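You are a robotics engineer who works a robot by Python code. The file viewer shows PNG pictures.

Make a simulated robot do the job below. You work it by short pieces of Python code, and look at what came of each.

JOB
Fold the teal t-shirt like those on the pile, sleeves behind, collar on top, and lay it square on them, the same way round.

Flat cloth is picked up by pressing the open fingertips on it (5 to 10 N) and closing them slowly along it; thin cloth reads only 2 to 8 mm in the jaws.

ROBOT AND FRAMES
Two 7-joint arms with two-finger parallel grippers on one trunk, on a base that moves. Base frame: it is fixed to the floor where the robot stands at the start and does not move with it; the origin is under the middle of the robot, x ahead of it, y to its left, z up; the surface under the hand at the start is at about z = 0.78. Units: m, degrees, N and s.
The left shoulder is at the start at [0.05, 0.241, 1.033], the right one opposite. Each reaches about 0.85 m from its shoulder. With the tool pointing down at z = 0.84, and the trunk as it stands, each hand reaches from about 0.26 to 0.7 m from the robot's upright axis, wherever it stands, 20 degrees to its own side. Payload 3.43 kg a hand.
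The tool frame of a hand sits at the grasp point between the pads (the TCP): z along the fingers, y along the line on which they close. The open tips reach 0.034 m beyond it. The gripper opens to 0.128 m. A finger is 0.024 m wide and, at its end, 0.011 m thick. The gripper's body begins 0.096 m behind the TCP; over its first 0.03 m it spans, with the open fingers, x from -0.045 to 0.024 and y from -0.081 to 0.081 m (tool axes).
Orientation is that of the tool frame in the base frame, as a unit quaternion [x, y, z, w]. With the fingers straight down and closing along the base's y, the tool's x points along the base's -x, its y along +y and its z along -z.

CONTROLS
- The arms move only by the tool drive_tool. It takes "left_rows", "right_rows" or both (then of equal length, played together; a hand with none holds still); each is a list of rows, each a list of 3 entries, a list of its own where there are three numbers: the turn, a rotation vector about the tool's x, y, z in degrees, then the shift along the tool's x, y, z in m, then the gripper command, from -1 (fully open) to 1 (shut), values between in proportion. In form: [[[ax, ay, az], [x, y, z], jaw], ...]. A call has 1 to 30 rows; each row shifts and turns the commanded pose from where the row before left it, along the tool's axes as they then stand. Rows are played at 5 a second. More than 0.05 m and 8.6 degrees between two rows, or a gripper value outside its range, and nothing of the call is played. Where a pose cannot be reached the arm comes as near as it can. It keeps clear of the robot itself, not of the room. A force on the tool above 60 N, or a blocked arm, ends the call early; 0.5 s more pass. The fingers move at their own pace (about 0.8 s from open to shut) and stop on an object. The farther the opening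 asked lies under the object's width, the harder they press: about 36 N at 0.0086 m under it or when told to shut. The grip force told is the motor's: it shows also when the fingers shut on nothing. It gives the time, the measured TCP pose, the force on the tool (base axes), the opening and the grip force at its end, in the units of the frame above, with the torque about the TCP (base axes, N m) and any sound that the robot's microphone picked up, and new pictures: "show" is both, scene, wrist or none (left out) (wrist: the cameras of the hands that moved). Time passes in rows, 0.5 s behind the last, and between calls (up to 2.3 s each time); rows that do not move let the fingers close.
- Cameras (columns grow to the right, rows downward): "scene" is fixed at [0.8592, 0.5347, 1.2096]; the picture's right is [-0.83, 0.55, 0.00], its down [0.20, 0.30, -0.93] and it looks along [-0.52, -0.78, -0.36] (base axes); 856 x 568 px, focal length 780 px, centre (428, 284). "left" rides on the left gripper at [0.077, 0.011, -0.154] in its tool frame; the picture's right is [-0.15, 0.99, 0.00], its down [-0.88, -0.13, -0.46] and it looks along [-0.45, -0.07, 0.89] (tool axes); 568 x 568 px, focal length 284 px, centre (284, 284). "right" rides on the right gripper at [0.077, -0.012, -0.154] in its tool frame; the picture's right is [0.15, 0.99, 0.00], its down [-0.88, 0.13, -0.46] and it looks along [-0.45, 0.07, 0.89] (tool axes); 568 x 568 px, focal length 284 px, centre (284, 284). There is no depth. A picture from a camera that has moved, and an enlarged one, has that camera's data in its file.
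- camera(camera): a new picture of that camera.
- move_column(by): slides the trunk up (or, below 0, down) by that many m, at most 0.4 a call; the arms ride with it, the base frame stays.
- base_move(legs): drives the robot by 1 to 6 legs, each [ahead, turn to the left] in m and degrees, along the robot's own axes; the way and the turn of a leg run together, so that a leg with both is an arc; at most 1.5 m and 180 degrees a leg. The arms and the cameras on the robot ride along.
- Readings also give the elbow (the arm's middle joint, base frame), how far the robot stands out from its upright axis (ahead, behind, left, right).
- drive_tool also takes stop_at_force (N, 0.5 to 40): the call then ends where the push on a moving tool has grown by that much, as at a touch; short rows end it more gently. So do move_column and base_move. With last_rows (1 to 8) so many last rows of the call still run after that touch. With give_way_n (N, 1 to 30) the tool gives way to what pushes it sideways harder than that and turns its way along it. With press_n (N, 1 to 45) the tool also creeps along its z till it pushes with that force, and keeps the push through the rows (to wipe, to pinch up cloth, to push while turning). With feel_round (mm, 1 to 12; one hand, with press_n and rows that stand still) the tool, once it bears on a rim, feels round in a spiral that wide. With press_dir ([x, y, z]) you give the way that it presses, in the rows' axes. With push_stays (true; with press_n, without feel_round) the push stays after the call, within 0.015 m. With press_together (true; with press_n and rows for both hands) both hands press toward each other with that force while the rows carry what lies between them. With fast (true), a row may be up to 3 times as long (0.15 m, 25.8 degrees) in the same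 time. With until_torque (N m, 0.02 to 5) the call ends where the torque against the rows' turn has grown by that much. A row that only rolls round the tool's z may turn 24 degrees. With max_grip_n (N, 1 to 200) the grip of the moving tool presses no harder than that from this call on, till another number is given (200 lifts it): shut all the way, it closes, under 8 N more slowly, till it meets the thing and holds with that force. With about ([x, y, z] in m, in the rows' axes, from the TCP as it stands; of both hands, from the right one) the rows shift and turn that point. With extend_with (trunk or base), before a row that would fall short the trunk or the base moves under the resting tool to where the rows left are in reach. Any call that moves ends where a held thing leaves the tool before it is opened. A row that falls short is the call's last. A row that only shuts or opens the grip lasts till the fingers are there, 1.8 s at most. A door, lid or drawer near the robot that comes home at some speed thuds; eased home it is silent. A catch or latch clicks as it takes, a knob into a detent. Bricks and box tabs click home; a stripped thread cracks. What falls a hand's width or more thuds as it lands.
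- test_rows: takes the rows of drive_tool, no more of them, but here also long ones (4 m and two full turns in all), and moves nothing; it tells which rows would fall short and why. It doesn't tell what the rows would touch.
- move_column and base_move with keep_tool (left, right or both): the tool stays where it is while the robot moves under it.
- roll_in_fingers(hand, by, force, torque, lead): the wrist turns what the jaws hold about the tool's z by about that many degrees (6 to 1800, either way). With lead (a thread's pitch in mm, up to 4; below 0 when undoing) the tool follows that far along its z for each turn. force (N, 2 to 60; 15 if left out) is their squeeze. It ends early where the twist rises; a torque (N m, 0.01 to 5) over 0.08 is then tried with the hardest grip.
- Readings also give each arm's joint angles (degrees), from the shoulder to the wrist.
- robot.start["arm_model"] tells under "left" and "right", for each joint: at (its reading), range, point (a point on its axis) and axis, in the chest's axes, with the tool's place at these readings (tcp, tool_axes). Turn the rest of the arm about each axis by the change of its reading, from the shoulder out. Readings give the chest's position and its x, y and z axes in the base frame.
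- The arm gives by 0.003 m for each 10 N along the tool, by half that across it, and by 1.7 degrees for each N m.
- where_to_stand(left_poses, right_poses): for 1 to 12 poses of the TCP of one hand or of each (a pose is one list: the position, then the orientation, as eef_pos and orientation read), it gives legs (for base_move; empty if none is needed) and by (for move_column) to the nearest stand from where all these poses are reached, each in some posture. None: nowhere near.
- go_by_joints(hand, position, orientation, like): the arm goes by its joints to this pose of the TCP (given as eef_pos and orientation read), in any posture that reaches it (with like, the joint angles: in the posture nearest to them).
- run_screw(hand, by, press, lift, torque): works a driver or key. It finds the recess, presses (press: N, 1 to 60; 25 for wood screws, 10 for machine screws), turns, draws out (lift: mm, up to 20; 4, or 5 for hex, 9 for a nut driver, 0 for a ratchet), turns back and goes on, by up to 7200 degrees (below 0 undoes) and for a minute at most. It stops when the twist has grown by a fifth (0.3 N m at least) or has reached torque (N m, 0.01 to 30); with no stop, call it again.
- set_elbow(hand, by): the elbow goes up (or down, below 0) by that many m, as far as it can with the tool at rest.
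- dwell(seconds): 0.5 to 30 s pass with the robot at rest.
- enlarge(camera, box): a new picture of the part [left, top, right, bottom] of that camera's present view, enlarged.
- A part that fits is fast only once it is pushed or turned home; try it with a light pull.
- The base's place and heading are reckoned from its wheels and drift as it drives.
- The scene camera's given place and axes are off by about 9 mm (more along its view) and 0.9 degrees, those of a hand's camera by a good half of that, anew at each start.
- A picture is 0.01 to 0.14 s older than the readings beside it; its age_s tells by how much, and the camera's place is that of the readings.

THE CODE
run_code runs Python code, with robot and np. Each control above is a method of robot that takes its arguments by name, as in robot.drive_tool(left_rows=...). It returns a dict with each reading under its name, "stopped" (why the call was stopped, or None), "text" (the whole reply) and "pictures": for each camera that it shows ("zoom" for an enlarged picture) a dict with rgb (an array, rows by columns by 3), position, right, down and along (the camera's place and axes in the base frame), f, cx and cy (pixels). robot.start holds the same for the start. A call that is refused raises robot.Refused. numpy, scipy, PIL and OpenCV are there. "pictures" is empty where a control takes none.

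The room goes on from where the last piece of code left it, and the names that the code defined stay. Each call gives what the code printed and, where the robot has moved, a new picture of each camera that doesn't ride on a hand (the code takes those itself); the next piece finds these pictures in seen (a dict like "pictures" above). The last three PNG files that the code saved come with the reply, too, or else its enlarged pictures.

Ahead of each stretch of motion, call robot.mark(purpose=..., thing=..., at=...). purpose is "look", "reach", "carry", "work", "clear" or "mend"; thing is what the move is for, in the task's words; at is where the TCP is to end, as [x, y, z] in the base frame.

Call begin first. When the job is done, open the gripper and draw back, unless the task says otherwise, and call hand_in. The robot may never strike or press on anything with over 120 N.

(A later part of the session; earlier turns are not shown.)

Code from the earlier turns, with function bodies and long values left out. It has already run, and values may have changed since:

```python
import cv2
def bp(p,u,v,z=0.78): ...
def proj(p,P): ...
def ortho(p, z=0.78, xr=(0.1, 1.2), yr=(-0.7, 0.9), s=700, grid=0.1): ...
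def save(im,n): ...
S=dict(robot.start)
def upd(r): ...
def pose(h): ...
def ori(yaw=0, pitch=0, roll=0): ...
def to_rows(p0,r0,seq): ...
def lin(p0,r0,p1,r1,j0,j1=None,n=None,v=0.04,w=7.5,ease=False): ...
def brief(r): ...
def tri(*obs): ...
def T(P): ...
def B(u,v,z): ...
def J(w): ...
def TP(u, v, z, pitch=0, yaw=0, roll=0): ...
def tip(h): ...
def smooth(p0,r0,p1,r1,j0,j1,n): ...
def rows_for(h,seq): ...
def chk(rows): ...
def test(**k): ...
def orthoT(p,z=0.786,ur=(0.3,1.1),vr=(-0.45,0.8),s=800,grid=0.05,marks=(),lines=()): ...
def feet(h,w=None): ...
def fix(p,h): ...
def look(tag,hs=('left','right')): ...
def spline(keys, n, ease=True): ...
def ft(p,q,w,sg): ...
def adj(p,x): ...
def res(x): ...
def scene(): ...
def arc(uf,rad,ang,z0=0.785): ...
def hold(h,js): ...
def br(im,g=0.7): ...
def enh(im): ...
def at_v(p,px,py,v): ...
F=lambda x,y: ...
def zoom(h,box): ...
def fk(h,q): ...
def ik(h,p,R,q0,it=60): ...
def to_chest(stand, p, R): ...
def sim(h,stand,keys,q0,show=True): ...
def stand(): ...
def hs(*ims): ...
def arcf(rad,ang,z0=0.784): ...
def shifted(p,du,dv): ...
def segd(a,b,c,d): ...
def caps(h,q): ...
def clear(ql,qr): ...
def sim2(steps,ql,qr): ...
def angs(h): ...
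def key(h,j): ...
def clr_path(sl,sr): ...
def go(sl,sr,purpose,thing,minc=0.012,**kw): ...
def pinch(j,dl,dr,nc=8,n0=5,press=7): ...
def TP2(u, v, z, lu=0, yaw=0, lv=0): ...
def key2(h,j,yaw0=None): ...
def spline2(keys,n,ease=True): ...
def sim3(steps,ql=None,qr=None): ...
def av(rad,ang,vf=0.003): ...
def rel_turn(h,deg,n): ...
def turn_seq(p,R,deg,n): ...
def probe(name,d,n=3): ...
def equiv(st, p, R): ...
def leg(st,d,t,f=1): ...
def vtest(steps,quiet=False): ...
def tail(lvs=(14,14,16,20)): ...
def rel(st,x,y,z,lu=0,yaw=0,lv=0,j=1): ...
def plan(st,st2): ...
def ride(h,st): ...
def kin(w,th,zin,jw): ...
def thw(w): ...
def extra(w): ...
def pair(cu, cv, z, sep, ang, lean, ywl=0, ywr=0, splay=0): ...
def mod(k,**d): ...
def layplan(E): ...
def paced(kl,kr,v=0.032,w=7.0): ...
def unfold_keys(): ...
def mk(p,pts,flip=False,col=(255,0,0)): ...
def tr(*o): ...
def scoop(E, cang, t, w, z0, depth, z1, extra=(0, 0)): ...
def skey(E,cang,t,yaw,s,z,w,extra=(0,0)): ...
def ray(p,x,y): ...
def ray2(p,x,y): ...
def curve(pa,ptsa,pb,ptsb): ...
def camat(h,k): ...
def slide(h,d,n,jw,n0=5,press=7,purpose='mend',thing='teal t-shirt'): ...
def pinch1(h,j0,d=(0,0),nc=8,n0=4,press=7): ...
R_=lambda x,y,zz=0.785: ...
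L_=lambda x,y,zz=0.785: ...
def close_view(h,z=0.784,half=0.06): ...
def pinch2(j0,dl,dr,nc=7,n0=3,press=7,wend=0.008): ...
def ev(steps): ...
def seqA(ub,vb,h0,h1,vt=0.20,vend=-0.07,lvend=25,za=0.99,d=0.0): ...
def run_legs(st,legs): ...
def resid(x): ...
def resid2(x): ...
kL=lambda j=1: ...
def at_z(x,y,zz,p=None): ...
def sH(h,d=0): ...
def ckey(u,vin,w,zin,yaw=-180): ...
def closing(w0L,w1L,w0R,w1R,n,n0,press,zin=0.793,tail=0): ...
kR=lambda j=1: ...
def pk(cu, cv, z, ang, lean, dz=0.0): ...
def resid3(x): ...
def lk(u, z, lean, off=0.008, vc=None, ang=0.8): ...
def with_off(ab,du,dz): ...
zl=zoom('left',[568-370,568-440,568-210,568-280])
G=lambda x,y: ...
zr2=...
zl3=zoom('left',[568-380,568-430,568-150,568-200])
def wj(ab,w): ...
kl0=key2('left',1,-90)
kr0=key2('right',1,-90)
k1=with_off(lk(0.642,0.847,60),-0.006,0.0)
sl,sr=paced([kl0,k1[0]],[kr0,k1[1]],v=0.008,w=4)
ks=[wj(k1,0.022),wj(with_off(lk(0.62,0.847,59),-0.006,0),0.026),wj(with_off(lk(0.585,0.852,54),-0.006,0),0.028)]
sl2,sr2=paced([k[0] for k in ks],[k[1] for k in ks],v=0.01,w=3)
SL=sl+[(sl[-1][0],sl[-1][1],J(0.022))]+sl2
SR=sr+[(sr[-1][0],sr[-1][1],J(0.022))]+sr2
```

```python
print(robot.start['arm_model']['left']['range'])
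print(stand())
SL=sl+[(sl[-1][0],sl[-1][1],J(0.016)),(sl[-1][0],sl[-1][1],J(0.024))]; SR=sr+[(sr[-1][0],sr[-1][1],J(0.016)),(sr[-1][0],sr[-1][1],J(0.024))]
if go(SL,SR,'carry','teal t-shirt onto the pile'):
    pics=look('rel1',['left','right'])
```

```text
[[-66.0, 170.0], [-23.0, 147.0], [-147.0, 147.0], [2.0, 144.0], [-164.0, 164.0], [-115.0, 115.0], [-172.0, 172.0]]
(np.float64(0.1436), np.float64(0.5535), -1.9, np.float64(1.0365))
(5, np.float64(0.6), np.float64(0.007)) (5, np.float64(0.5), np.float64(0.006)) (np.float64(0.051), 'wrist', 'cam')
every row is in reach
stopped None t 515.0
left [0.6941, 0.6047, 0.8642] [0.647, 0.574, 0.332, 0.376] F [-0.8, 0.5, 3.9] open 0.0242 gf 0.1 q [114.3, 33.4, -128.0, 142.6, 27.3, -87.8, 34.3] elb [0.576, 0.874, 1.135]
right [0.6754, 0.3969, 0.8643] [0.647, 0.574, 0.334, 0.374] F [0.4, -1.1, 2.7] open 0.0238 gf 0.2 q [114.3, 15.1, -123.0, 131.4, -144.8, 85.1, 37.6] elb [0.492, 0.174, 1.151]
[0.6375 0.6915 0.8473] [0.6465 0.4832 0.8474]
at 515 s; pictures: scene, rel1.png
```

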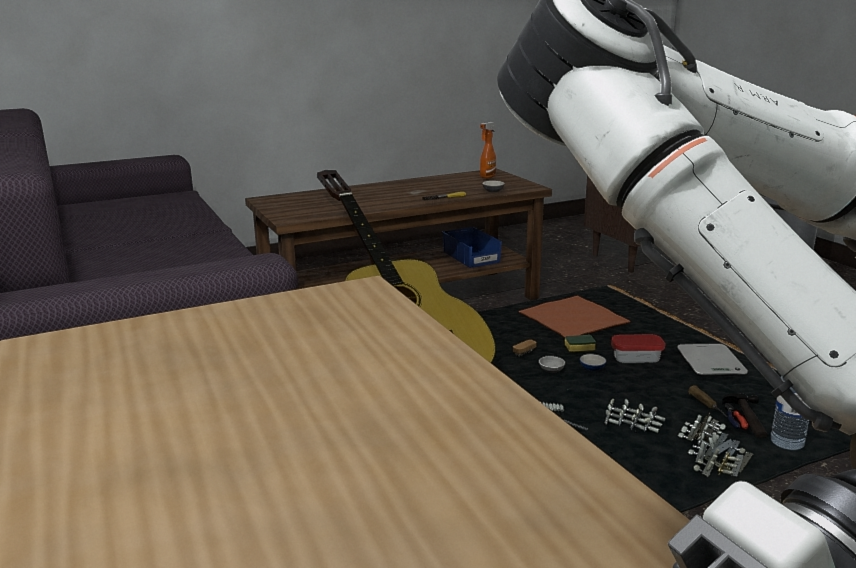

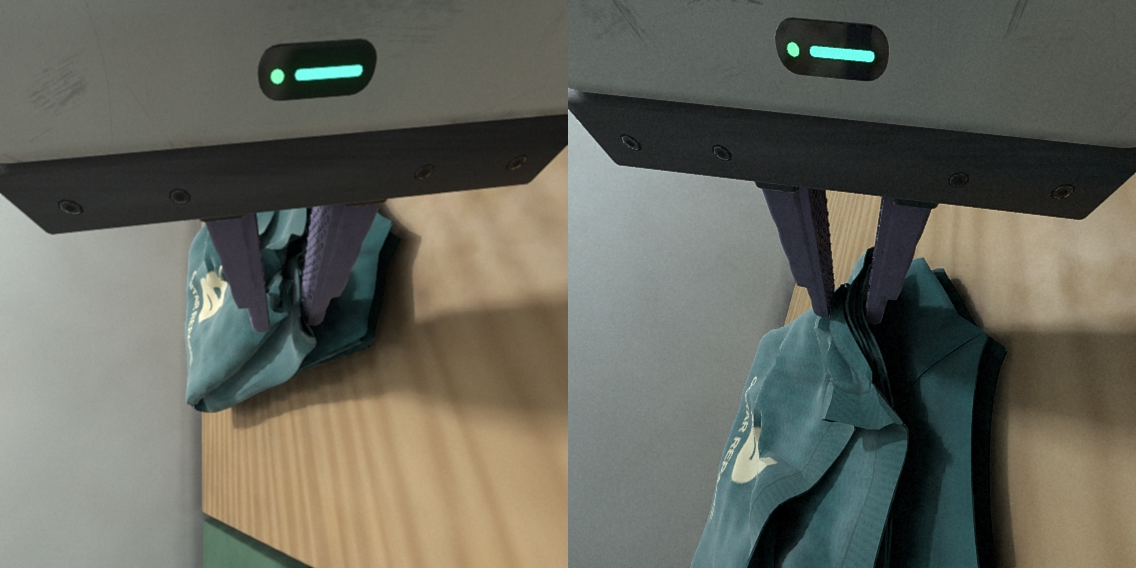

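```python
p=pose('left')[0]; hd=np.radians(S['robot x, y, heading'][2])
robot.mark(purpose='clear',thing='teal t-shirt',at=[float(p[0]-0.1*np.cos(hd)),float(p[1]-0.1*np.sin(hd)),float(p[2])])
r=upd(robot.base_move(legs=[[-0.10,0]],stop_at_force=15)); brief(r); print(stand(),tip('left'),tip('right'))
pics=look('rel2',['left','right'])
```

```text
stopped None t 517.5
left [0.5941, 0.6213, 0.8645] [0.647, 0.574, 0.332, 0.376] F [1.2, 0.1, 0.3] open 0.0242 gf 0.2 q [114.3, 33.4, -128.0, 142.6, 27.3, -87.8, 34.3] elb [0.476, 0.89, 1.135]
right [0.5754, 0.4136, 0.8646] [0.647, 0.574, 0.334, 0.375] F [0.0, -0.6, -0.7] open 0.0238 gf 0.2 q [114.3, 15.1, -123.0, 131.4, -144.8, 85.1, 37.6] elb [0.392, 0.19, 1.151]
(np.float64(0.042), np.float64(0.5568), -2.0, np.float64(1.0363)) [0.53621901 0.69473627 0.84761419] [0.54516817 0.48651485 0.84774375]
at 518 s; pictures: scene, rel2.png
```

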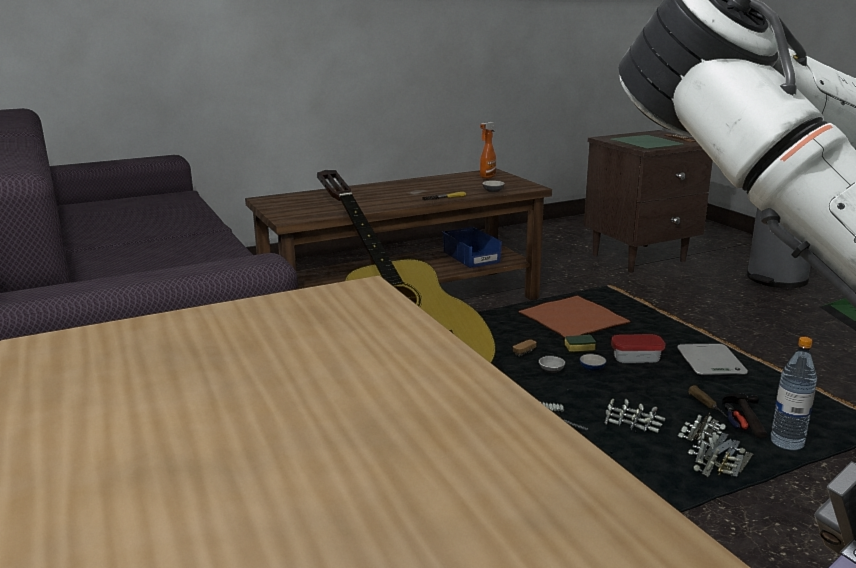

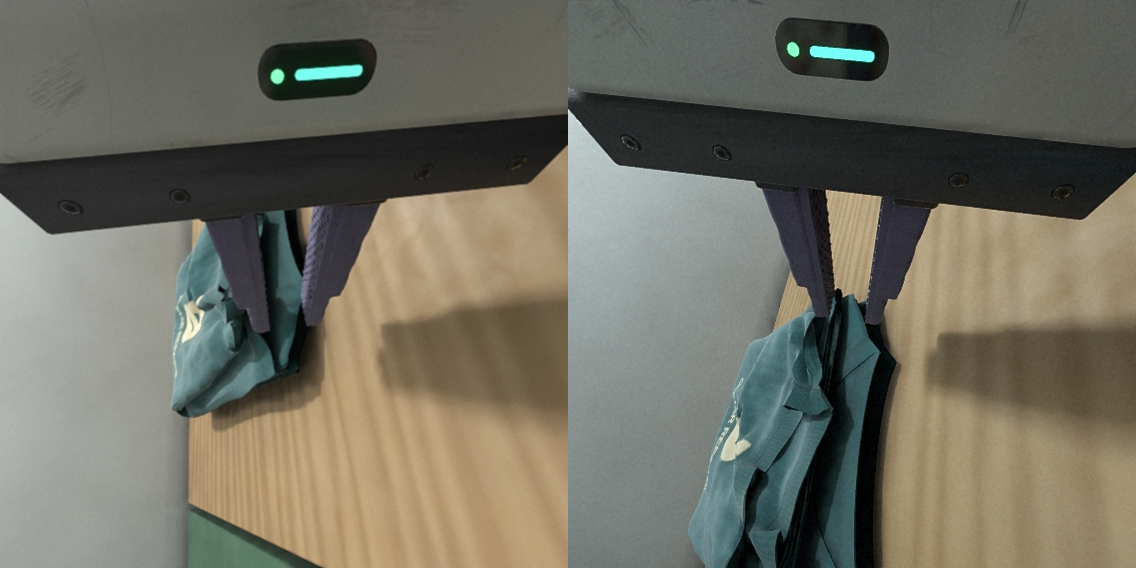

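```python
zlA=zoom('left',[568-350,568-430,568-130,568-210])
zrA=zoom('right',[568-380,0,568-90,290])
save(np.hstack([cv2.resize(z['rgb'][::-1,::-1],(800,800),interpolation=cv2.INTER_CUBIC) for z in (zlA,zrA)]),'zz.png')
```

```text
at 518 s; pictures: zz.png
```

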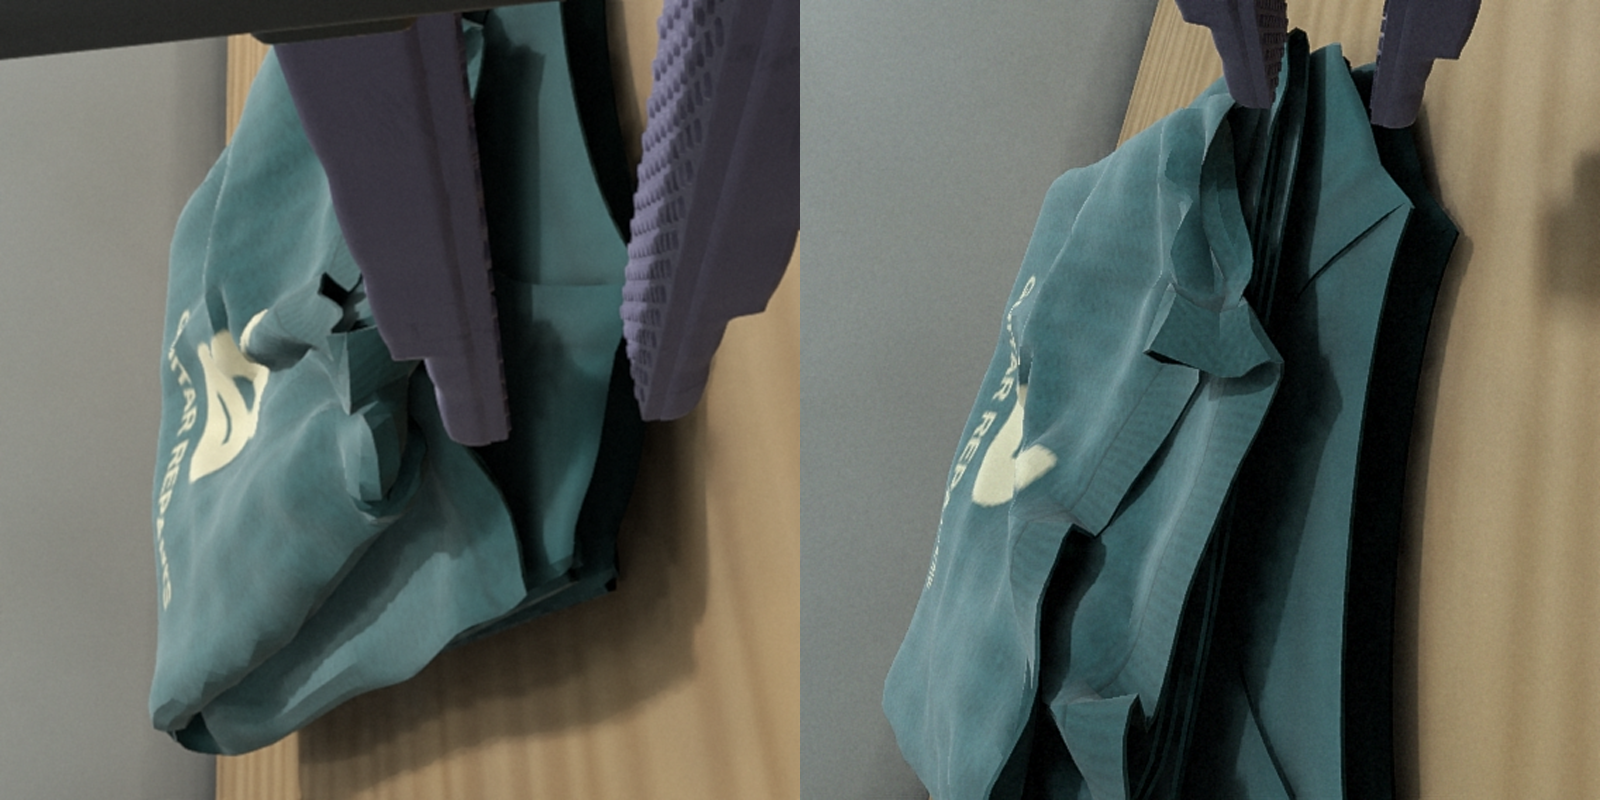

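```python
kl0=key2('left',J(0.024),-90); kr0=key2('right',J(0.024),-90)
KL=[kl0,(0.56,0.695,0.90,48,-90,2,J(0.03)),(0.62,0.70,0.955,22,-90,4,J(0.04))]
KR=[kr0,(0.565,0.48,0.90,48,-90,2,J(0.03)),(0.62,0.47,0.955,22,-90,4,J(0.04))]
sl,sr=paced(KL,KR,v=0.03,w=6)
if go(sl,sr,'reach','shoulders of the teal t-shirt'):
    pA=look('top1',['left','right'])
    save(np.hstack([orthoT(pA[h],z=0.84,ur=(0.5,1.0),vr=(0.38,0.8),s=1500) for h in ('left','right')]),'top1o.png')
```

```text
(8, np.float64(5.7), np.float64(0.028)) (8, np.float64(5.7), np.float64(0.027)) (np.float64(0.052), 'wrist', 'cam')
every row is in reach
stopped None t 519.6
left [0.6942, 0.611, 0.9855] [0.739, 0.646, 0.15, 0.123] F [0.1, -0.9, -0.1] open 0.0403 gf 0.1 q [125.8, 28.8, -110.4, 88.6, 100.4, -80.6, -32.4] elb [0.455, 0.869, 1.195]
right [0.6645, 0.3833, 0.9861] [0.738, 0.647, 0.151, 0.118] F [-2.4, -0.9, -2.5] open 0.0388 gf 0.0 q [120.7, 21.0, -103.9, 81.8, -77.4, 76.8, -32.6] elb [0.364, 0.166, 1.184]
[0.6201 0.6996 0.9541] [0.6205 0.4702 0.9546]
at 520 s; pictures: scene, top1.png, top1o.png
```

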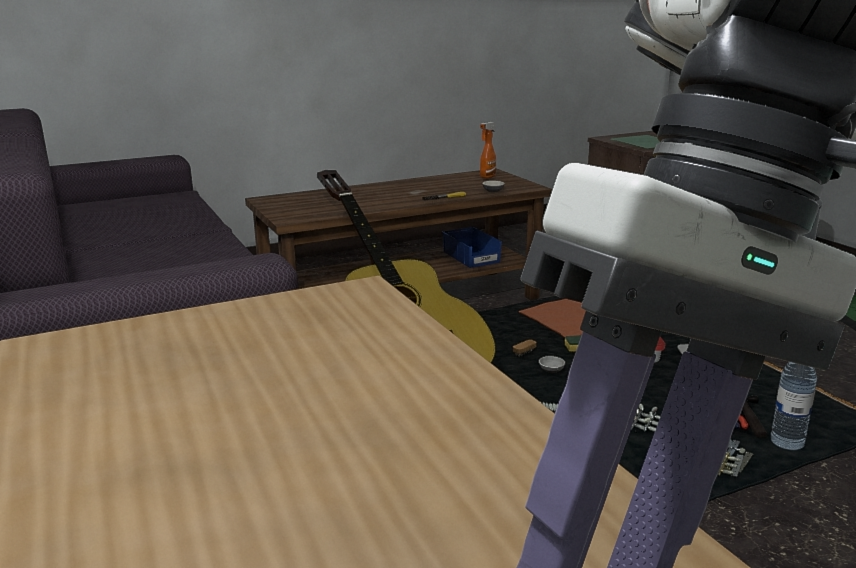

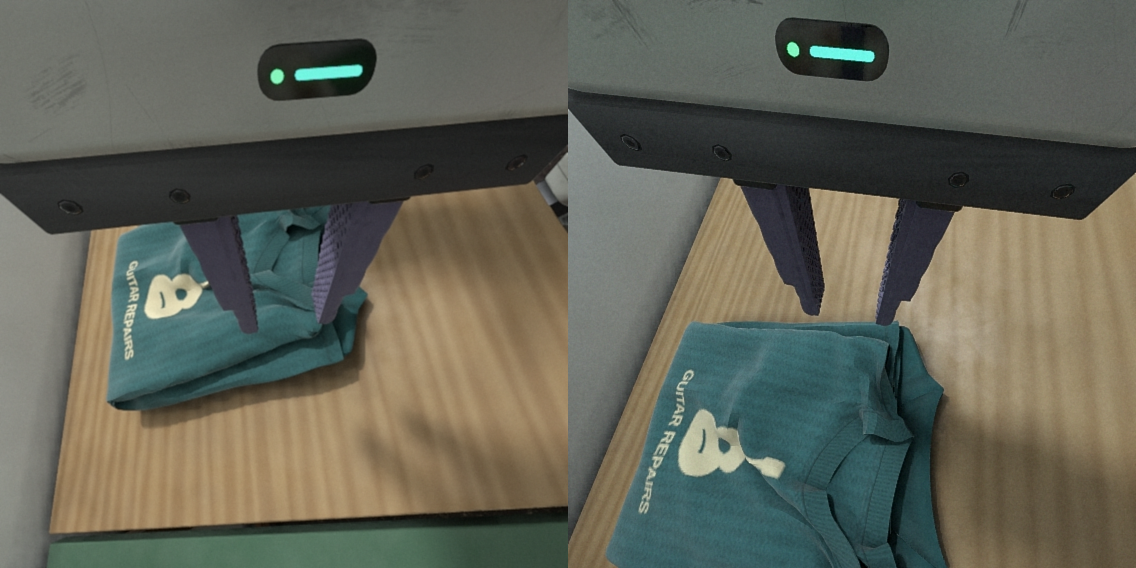

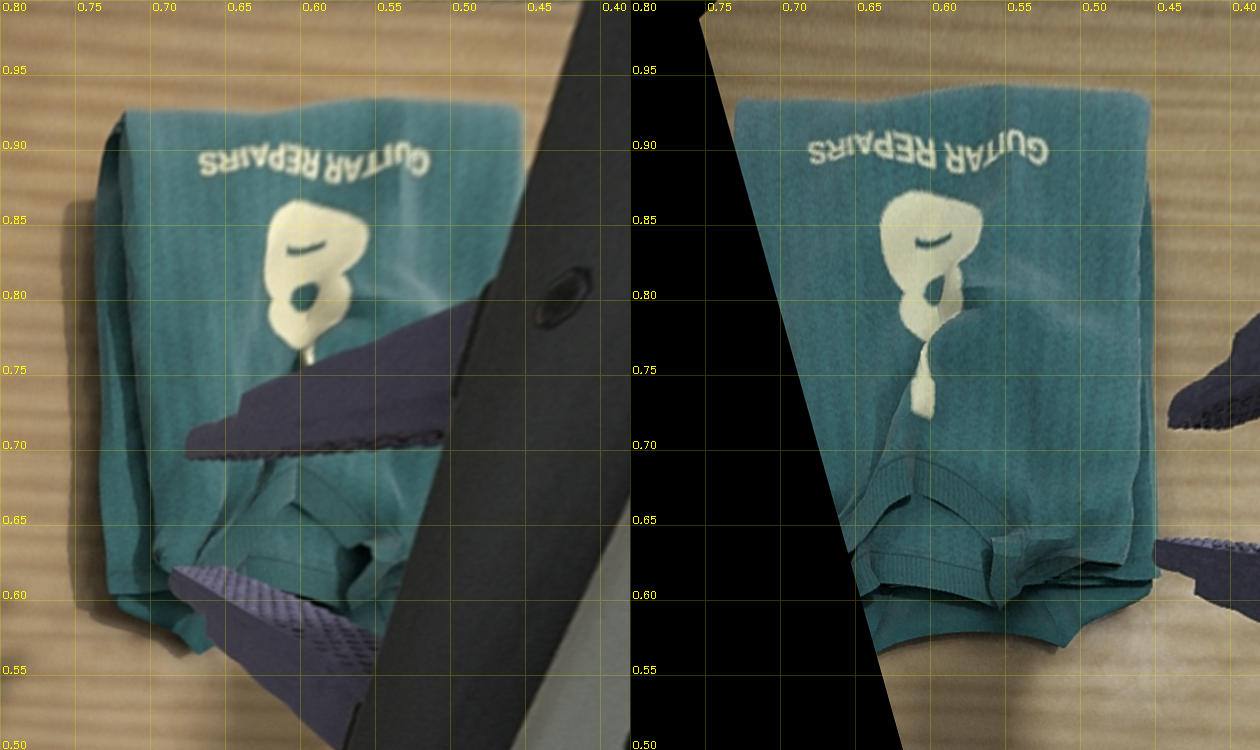

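```python
zlB=zoom('left',[568-380,568-380,568-200,568-200])
zrB=zoom('right',[568-400,0,568-140,260])
zrC=zoom('right',[568-365,568-470,568-215,568-320])
save(np.hstack([enh(cv2.resize(z['rgb'][::-1,::-1],(800,800),interpolation=cv2.INTER_CUBIC)) for z in (zlB,zrB)]),'zz.png')
save(enh(cv2.resize(zrC['rgb'][::-1,::-1],(800,800),interpolation=cv2.INTER_CUBIC)),'zz2.png')
```

```text
at 520 s; pictures: zz.png, zz2.png
```

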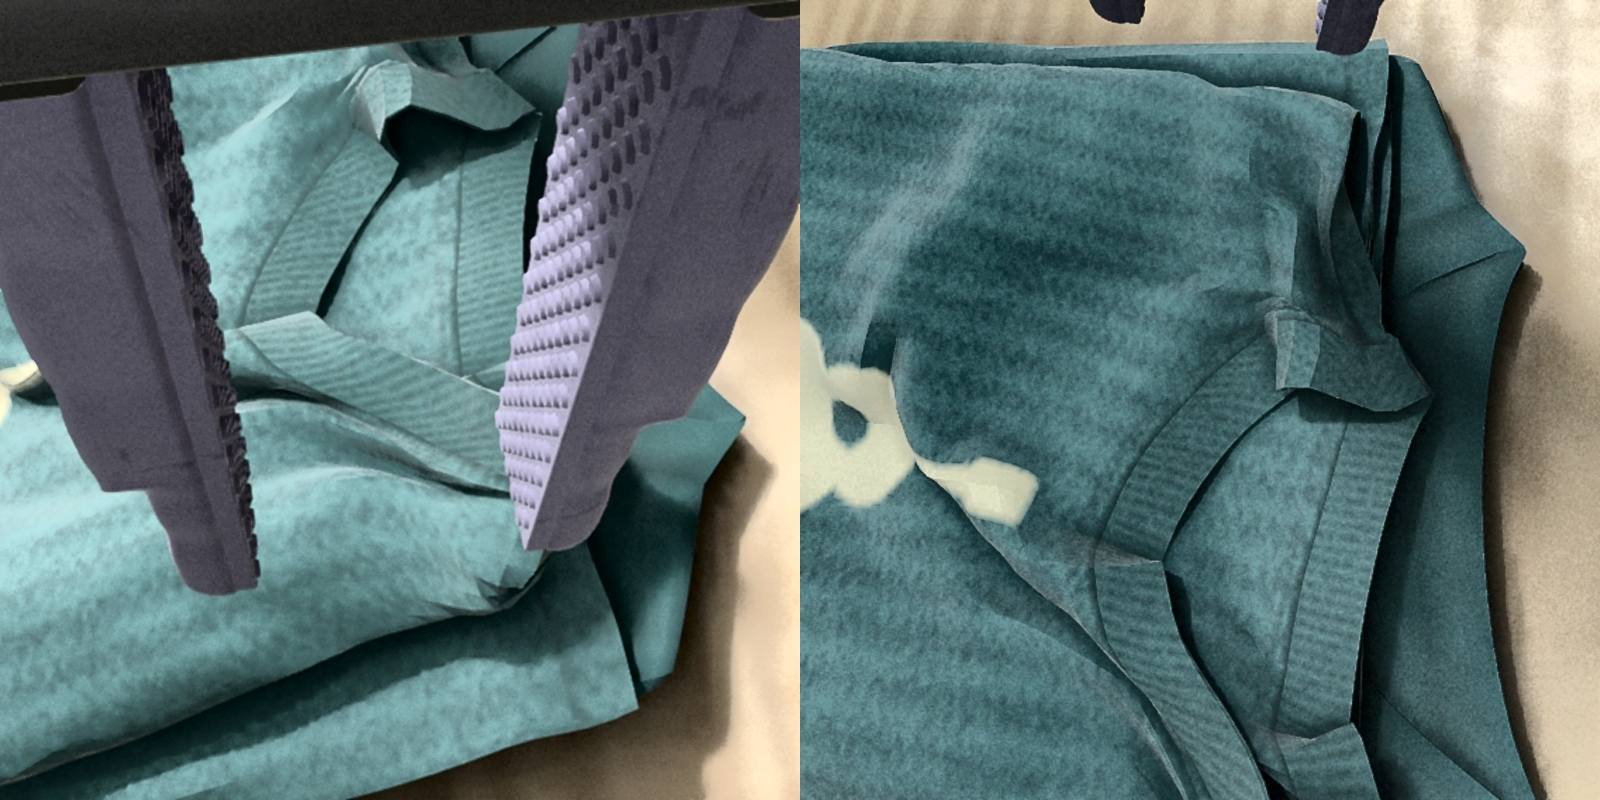

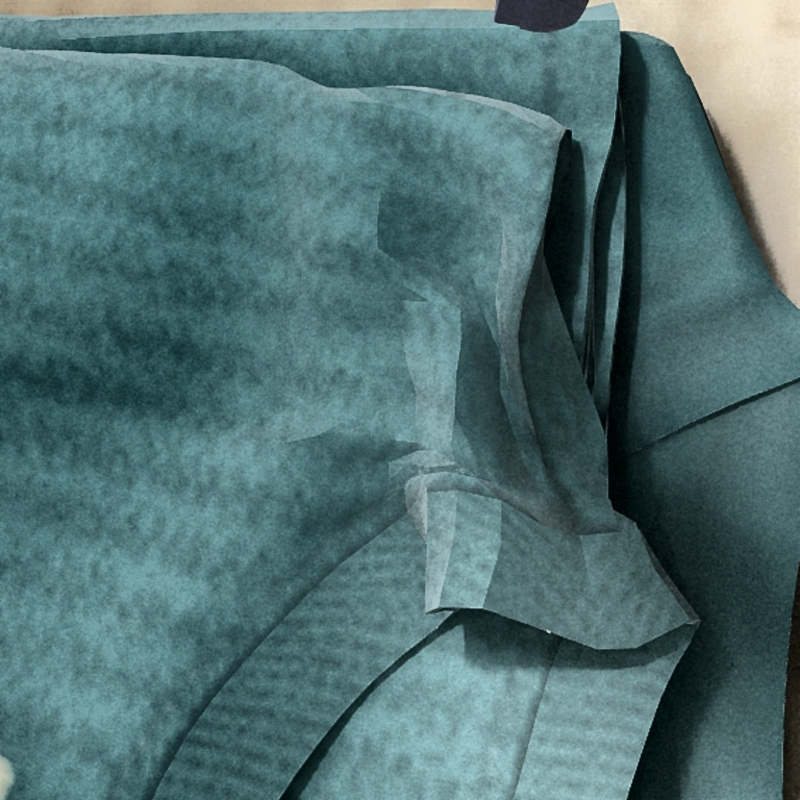

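```python
print('tip R');tr((zrC,*G(428,610)),(zlB,*G(380,137)),(zrA,*G(345,352)))
print('seam R');tr((zrC,*G(428,490)),(zlB,*G(388,62)),(zrA,*G(370,285)))
print('back corner R');tr((zrC,*G(698,623)),(zlB,*G(535,112)),(zrA,*G(483,362)))
print('front corner R');tr((zrC,*G(460,612)),(zlB,*G(398,165)),(zrA,*G(400,370)))
print('front neck kink');tr((zrB,*G(362,562)),(zlB,*G(315,313)),(zrA,*G(275,525)))
print('hem corner R');tr((zrC,*G(617,5)),(zrA,*G(497,30)))
print('hem corner L');tr((zlB,*G(637,708)),(zlA,*G(525,595)))
print('back corner L');tr((zrB,*G(552,722)),(zrA,*G(345,725)))
print('pile tip R');tr((zrB,*G(724,250)),(zrA,*G(612,207)))
print('guitar head');tr((zrB,*G(237,485)),(zrA,*G(255,457)))
zrD=zoom('right',[568-360,0,568-240,120])
zlD=zoom('left',[568-360,568-360,568-270,568-270])
save(np.hstack([enh(cv2.resize(z['rgb'][::-1,::-1],(800,800),interpolation=cv2.INTER_CUBIC)) for z in (zlD,zrD)]),'zz.png')
save(np.hstack([enh(cv2.resize(z['rgb'][::-1,::-1],(800,800),interpolation=cv2.INTER_CUBIC)) for z in (zlA,zrA)]),'zz2.png')
```

```text
tip R
[0.6381 0.5591 0.8489] [array([-2.4, -2.2]), array([6. , 7.6]), array([-3.4, -6.8])]
seam R
[0.6351 0.5384 0.8492] [array([-22.7,   2.7]), array([13.4, -0.2]), array([ 1.5, -5.1])]
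back corner R
[0.5967 0.5547 0.8227] [array([-1.9,  0.8]), array([2.3, 1.5]), array([-0.7, -2.8])]
front corner R
[0.6385 0.56   0.8305] [array([-1.5, -2.1]), array([3.5, 3.6]), array([-1.9, -2.9])]
front neck kink
[0.6654 0.6087 0.8509] [array([-4.2, -2.4]), array([7.1, 2.9]), array([-1.4, -2.5])]
hem corner R
[0.6183 0.4428 0.8294] [array([-0.2,  0.6]), array([ 0. , -0.4])]
hem corner L
[0.6078 0.7245 0.8213] [array([0.2, 1.2]), array([-0.1, -1.2])]
back corner L
[0.6118 0.637  0.8364] [array([-0.2, -8.2]), array([-2.9,  8.4])]
pile tip R
[0.5728 0.5071 0.8012] [array([-0.2,  1. ]), array([ 0.2, -1.2])]
guitar head
[0.7131 0.5963 0.8527] [array([-0.8,  3.4]), array([ 1.2, -2.8])]
at 520 s; pictures: zz.png, zz2.png
```

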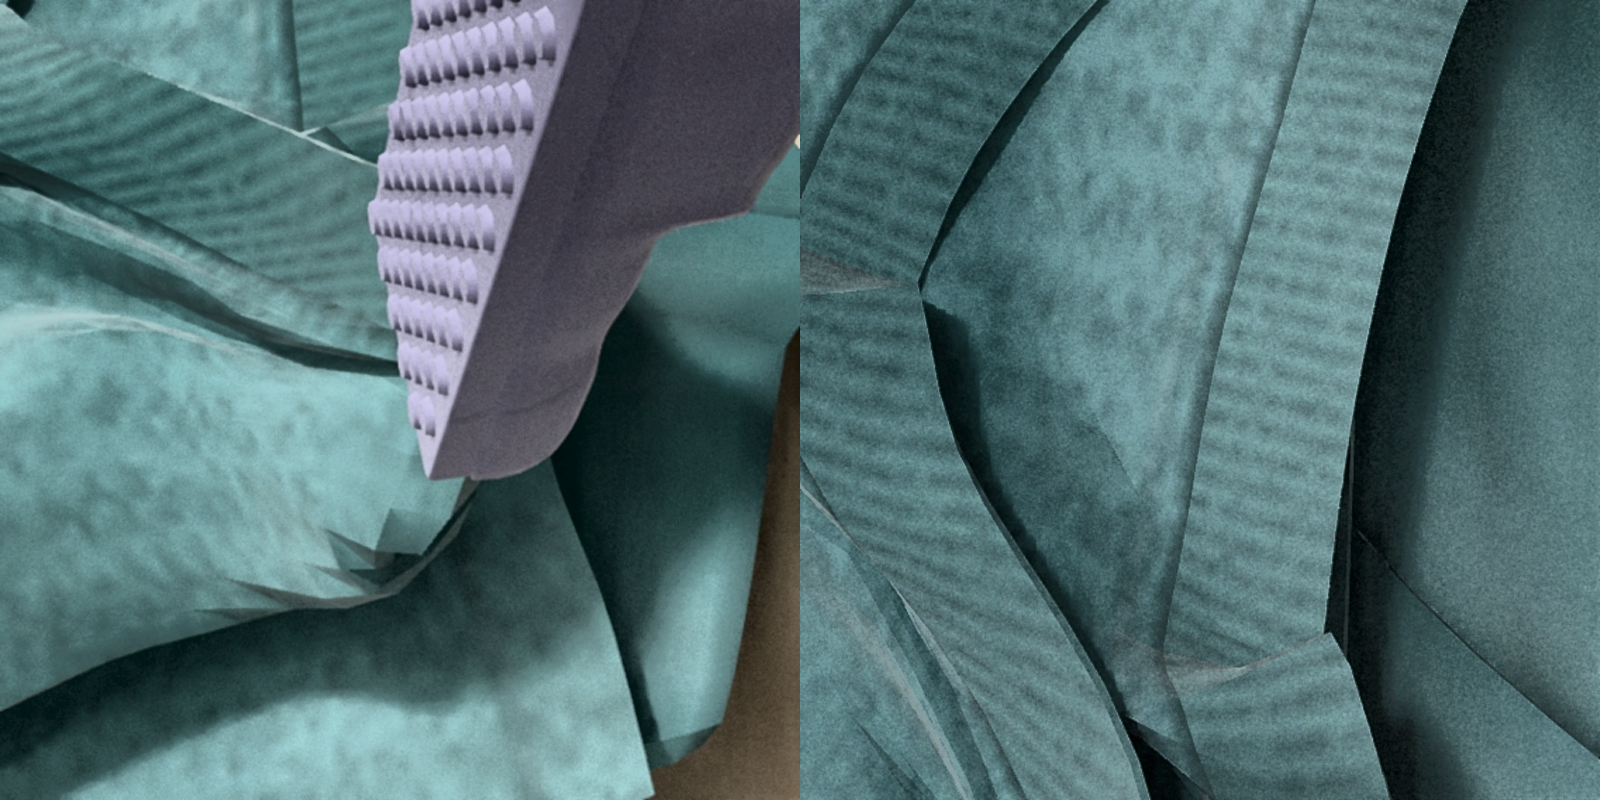

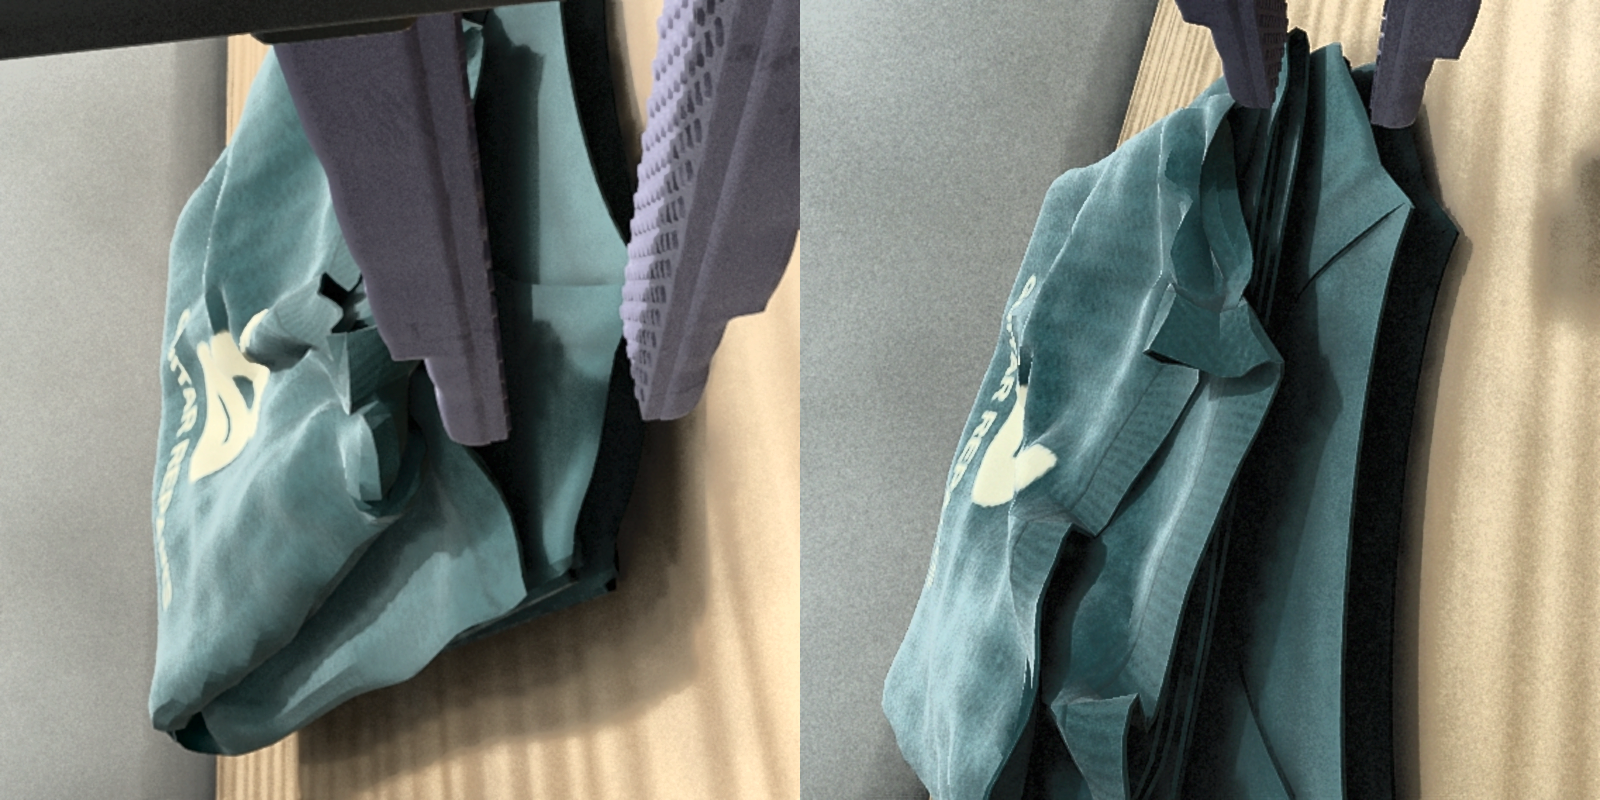

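```python
kl0=key2('left',J(0.04),-90); kr0=key2('right',J(0.04),-90)
KL=[kl0,(0.61,0.765,0.915,30,-90,0,J(0.04))]
KR=[kr0,(0.622,0.525,0.91,24,-90,4,J(0.038)),(0.624,0.543,0.872,25,-90,3,J(0.036))]
sl,sr=paced(KL,KR,v=0.022,w=6)
a=rows_for('left',sl);b=rows_for('right',sr);c=clr_path(sl,sr);print(chk(a),chk(b),c)
if c[0]>0.015 and test(left_rows=a,right_rows=b):
    robot.mark(purpose='reach',thing='collar of the teal t-shirt',at=[float(x) for x in sr[-1][0]])
    r=upd(robot.drive_tool(left_rows=a,right_rows=b));brief(r);print(tip('left').round(4),tip('right').round(4))
    pB=look('top2',['left','right'])
    zlE=zoom('left',[568-400,568-340,568-240,568-180])
    zrE=zoom('right',[568-420,568-540,568-150,568-270])
    save(np.hstack([enh(cv2.resize(z['rgb'][::-1,::-1],(800,800),interpolation=cv2.INTER_CUBIC)) for z in (zlE,zrE)]),'zz.png')
```

```text
(7, np.float64(2.0), np.float64(0.018)) (7, np.float64(0.7), np.float64(0.019)) (np.float64(0.057), 'wrist', 'cam')
every row is in reach
stopped None t 521.5
left [0.6892, 0.6796, 0.9455] [0.726, 0.637, 0.17, 0.194] F [1.5, -0.3, -1.3] open 0.0403 gf 0.0 q [126.7, 46.7, -115.2, 107.5, 87.8, -70.2, -28.1] elb [0.424, 0.956, 1.164]
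right [0.6766, 0.4558, 0.902] [0.735, 0.642, 0.161, 0.149] F [-1.5, -0.8, -0.2] open 0.0358 gf 0.0 q [115.2, 9.7, -109.7, 82.9, -86.3, 67.3, -18.7] elb [0.398, 0.22, 1.161]
[0.6102 0.7648 0.916 ] [0.6248 0.5428 0.8713]
at 522 s; pictures: scene, top2.png, zz.png
```

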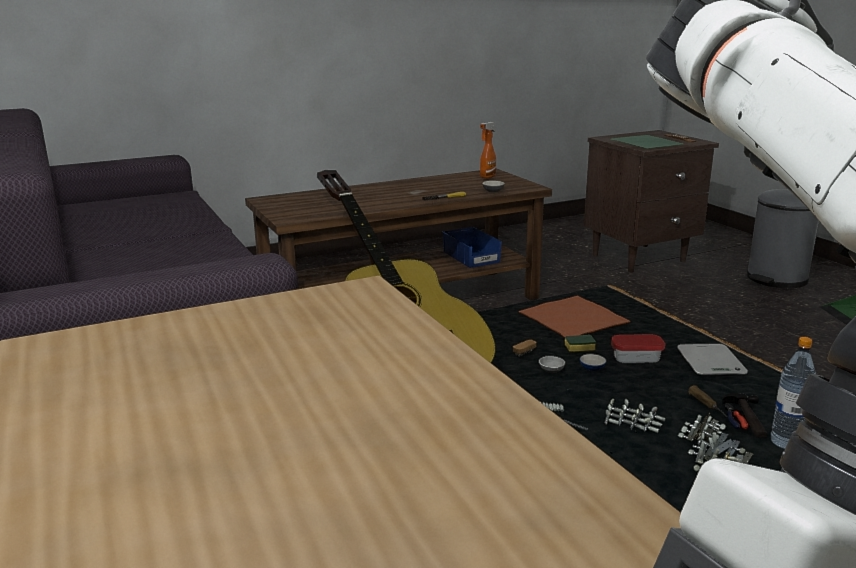

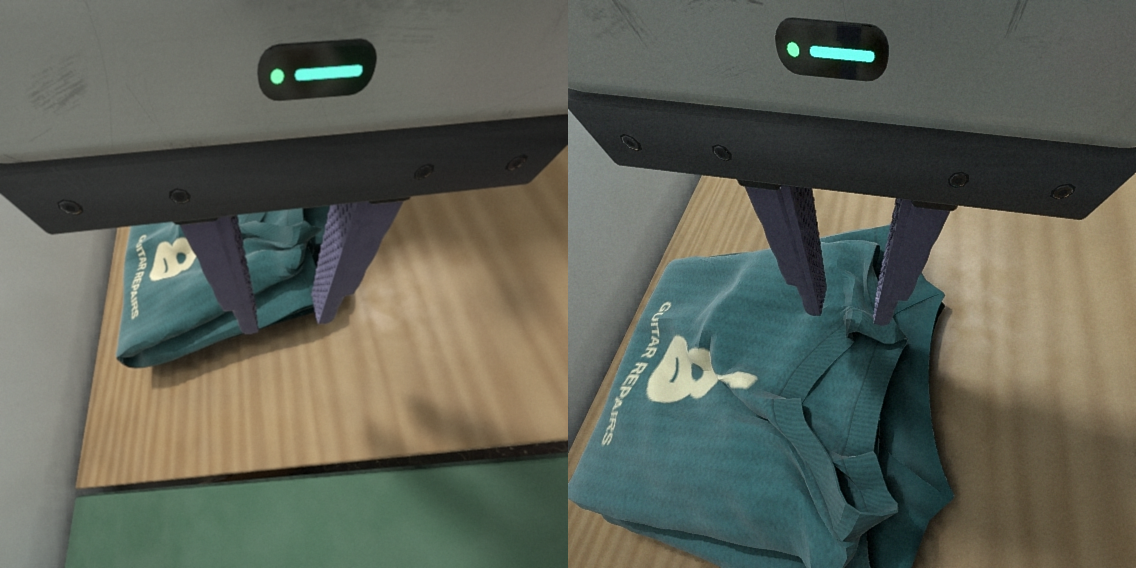

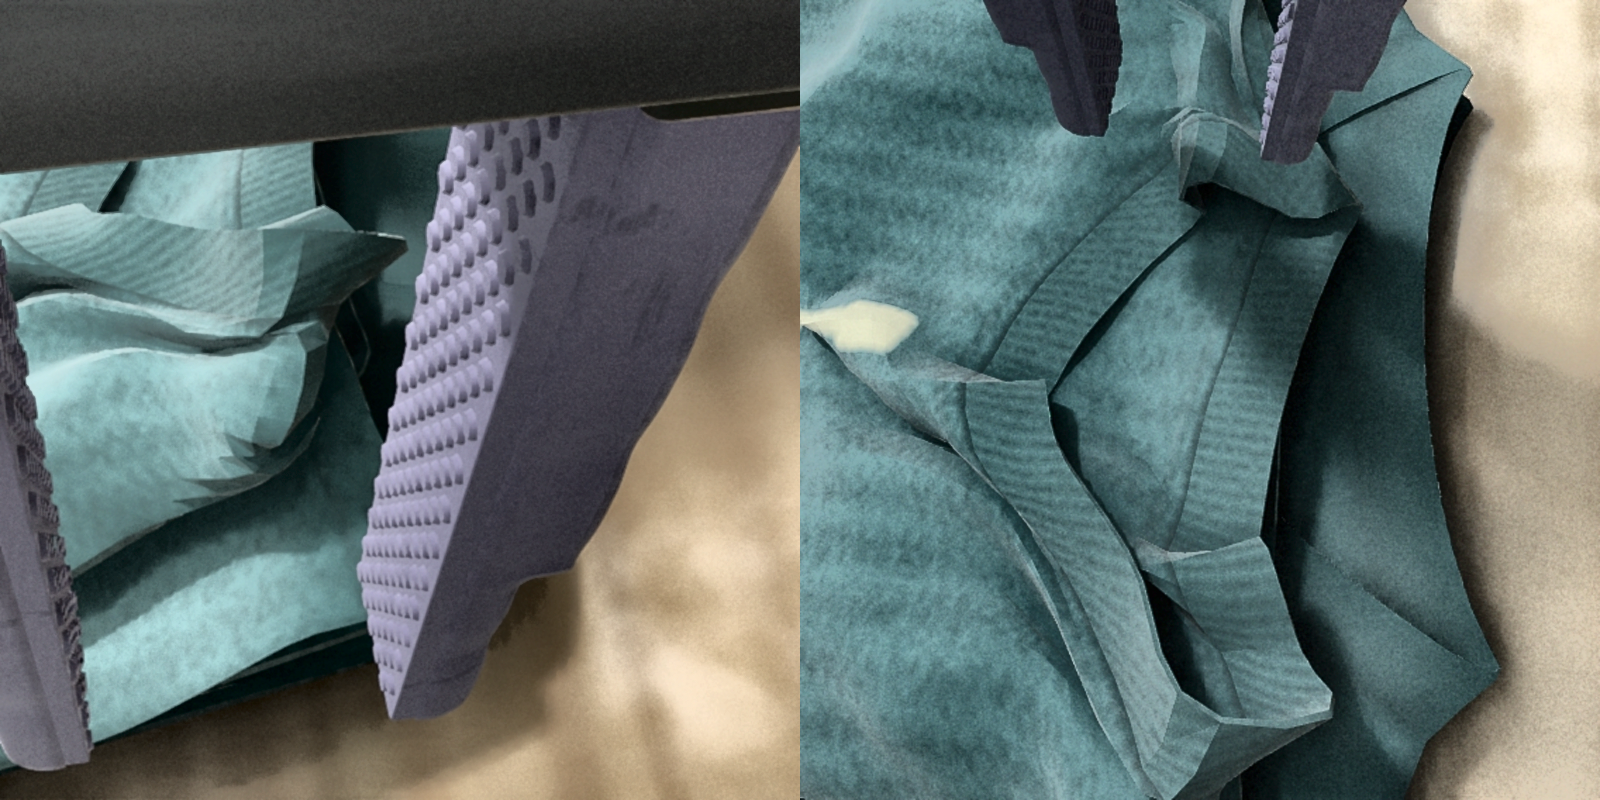

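```python
print('L back corner');tr((zrE,*G(532,715)),(zlE,*G(407,242)))
print('L seam end');tr((zrE,*G(422,722)),(zlE,*G(302,232)))
print('L front');tr((zrE,*G(378,692)),(zlE,*G(262,228)))
print('L back ridge');tr((zrE,*G(460,538)),(zlE,*G(325,207)),(zrB,*G(552,722)))
print('front kink');tr((zrE,*G(245,381)),(zlE,*G(80,204)),(zrB,*G(362,562)))
print('R tip');tr((zrE,*G(381,200)),(zrC,*G(428,610)),(zrA,*G(345,352)))
print('R seam');tr((zrE,*G(380,118)),(zrC,*G(428,490)),(zrA,*G(370,285)))
print('R back');tr((zrE,*G(562,205)),(zrC,*G(698,623)),(zrA,*G(483,362)))
print('pile tipL');tr((zrE,*G(698,670)),(zlB,*G(745,420)))
print('pile tipR');tr((zrE,*G(672,75)),(zrB,*G(724,250)),(zrA,*G(612,207)))
print('L shoulder corner');tr((zlE,*G(300,440)),(zlD,*G(430,560)))
save(np.hstack([orthoT(pB['right'],z=zz,ur=(0.54,0.78),vr=(0.42,0.76),s=2300,grid=0.02,lines=feet('right')) for zz in (0.83,0.85)]),'o.png')
```

```text
L back corner
[0.589  0.6588 0.8454] [array([-5.5, -1.4]), array([ 4.8, -1.2])]
L seam end
[0.604  0.6599 0.8645] [array([-3.5, -0.9]), array([ 3.1, -0.5])]
L front
[0.6116 0.6568 0.8675] [array([-4.7, -1.2]), array([ 4.2, -0.5])]
L back ridge
[0.6098 0.6336 0.8374] [array([-4.6, -2.6]), array([11. , -2.6]), array([-5.7,  0.4])]
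front kink
[0.6667 0.6082 0.8484] [array([-3.7, -2.5]), array([ 9.2, -0.5]), array([-4.3,  1. ])]
R tip
[0.6374 0.5586 0.8505] [array([2.5, 6.2]), array([-2.7, -0.6]), array([-0.7, -5. ])]
R seam
[0.6414 0.5374 0.8475] [array([-0.3, -0.9]), array([-1.9,  9.9]), array([ 1.8, -4.3])]
R back
[0.5967 0.5542 0.8233] [array([ 0.9, -0.5]), array([-1.6,  2.9]), array([ 0.4, -1.2])]
pile tipL
[0.566  0.6538 0.7962] [array([-3.8, -1.9]), array([ 3.2, -0.1])]
pile tipR
[0.5723 0.5074 0.8011] [array([1.5, 1.6]), array([-1.2,  0.2]), array([-0.4, -1.9])]
L shoulder corner
[0.6214 0.6954 0.8464] [array([ 5.3, -4.4]), array([-9.6,  7.1])]
at 522 s; pictures: o.png
```

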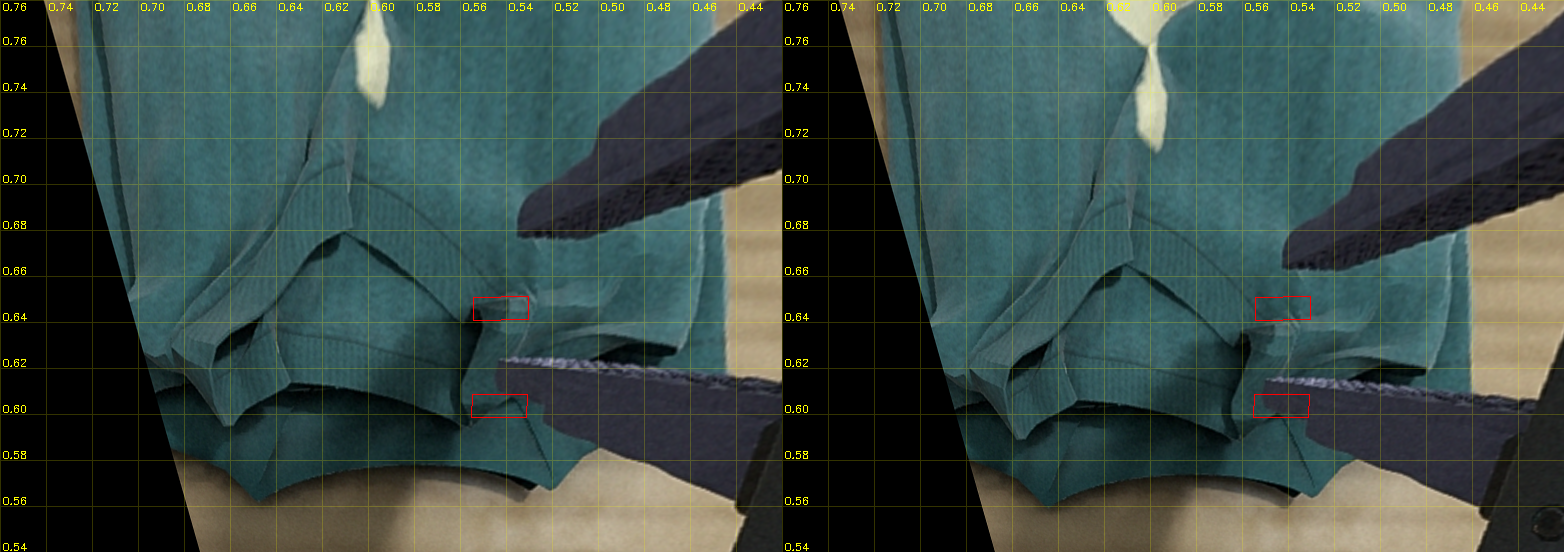

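```python
def go1(h,s,purpose,thing,**kw):
    o='left' if h=='right' else 'right'
    a=rows_for(h,s); po=pose(o); so=[(po[0],po[1],0)]*len(s)
    c=clr_path(*( (s,so) if h=='left' else (so,s))); print(chk(a),c)
    if c[0]>0.012 and test(**{h+'_rows':a}):
        robot.mark(purpose=purpose,thing=thing,at=[float(x) for x in s[-1][0]])
        r=upd(robot.drive_tool(**{h+'_rows':a},**kw));brief(r);print(tip(h).round(4));return True
    print('NOT MOVED');return False
kr0=key2('right',J(0.036),-90)
s=paced([kr0,(0.637,0.545,0.857,18,-90,1,J(0.036)),(0.641,0.545,0.836,14,-90,0,J(0.036))],None,v=0.01,w=4)
for u_,w_ in ((0.640,0.027),(0.639,0.018),(0.638,0.010),(0.637,0.0),(0.637,0.0)):
    s.append((*TP2(u_,0.545,0.835,14,-90,0),J(w_)))
if go1('right',s,'reach','collar of the teal t-shirt'):
    zrF=zoom('right',[568-400,568-440,568-190,568-230])
    save(enh(cv2.resize(zrF['rgb'][::-1,::-1],(800,800),interpolation=cv2.INTER_CUBIC)),'zz.png')
```

```text
(11, np.float64(3.1), np.float64(0.009)) (np.float64(0.069), 'rail', 'cam')
every row is in reach
stopped None t 523.8
left [0.6892, 0.6797, 0.9454] [0.726, 0.637, 0.171, 0.193] F [1.2, -0.5, -1.1] open 0.0403 gf 0.0 q [126.6, 46.7, -115.2, 107.4, 87.9, -70.2, -28.1] elb [0.424, 0.955, 1.164]
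right [0.6951, 0.4571, 0.868] [0.746, 0.654, 0.082, 0.091] F [-0.5, 0.0, -0.7] open 0.0024 gf 27.0 q [107.6, 2.2, -108.2, 62.9, -77.9, 75.1, -33.4] elb [0.421, 0.258, 1.124]
[0.6368 0.5451 0.835 ]
at 524 s; pictures: scene, zz.png
```

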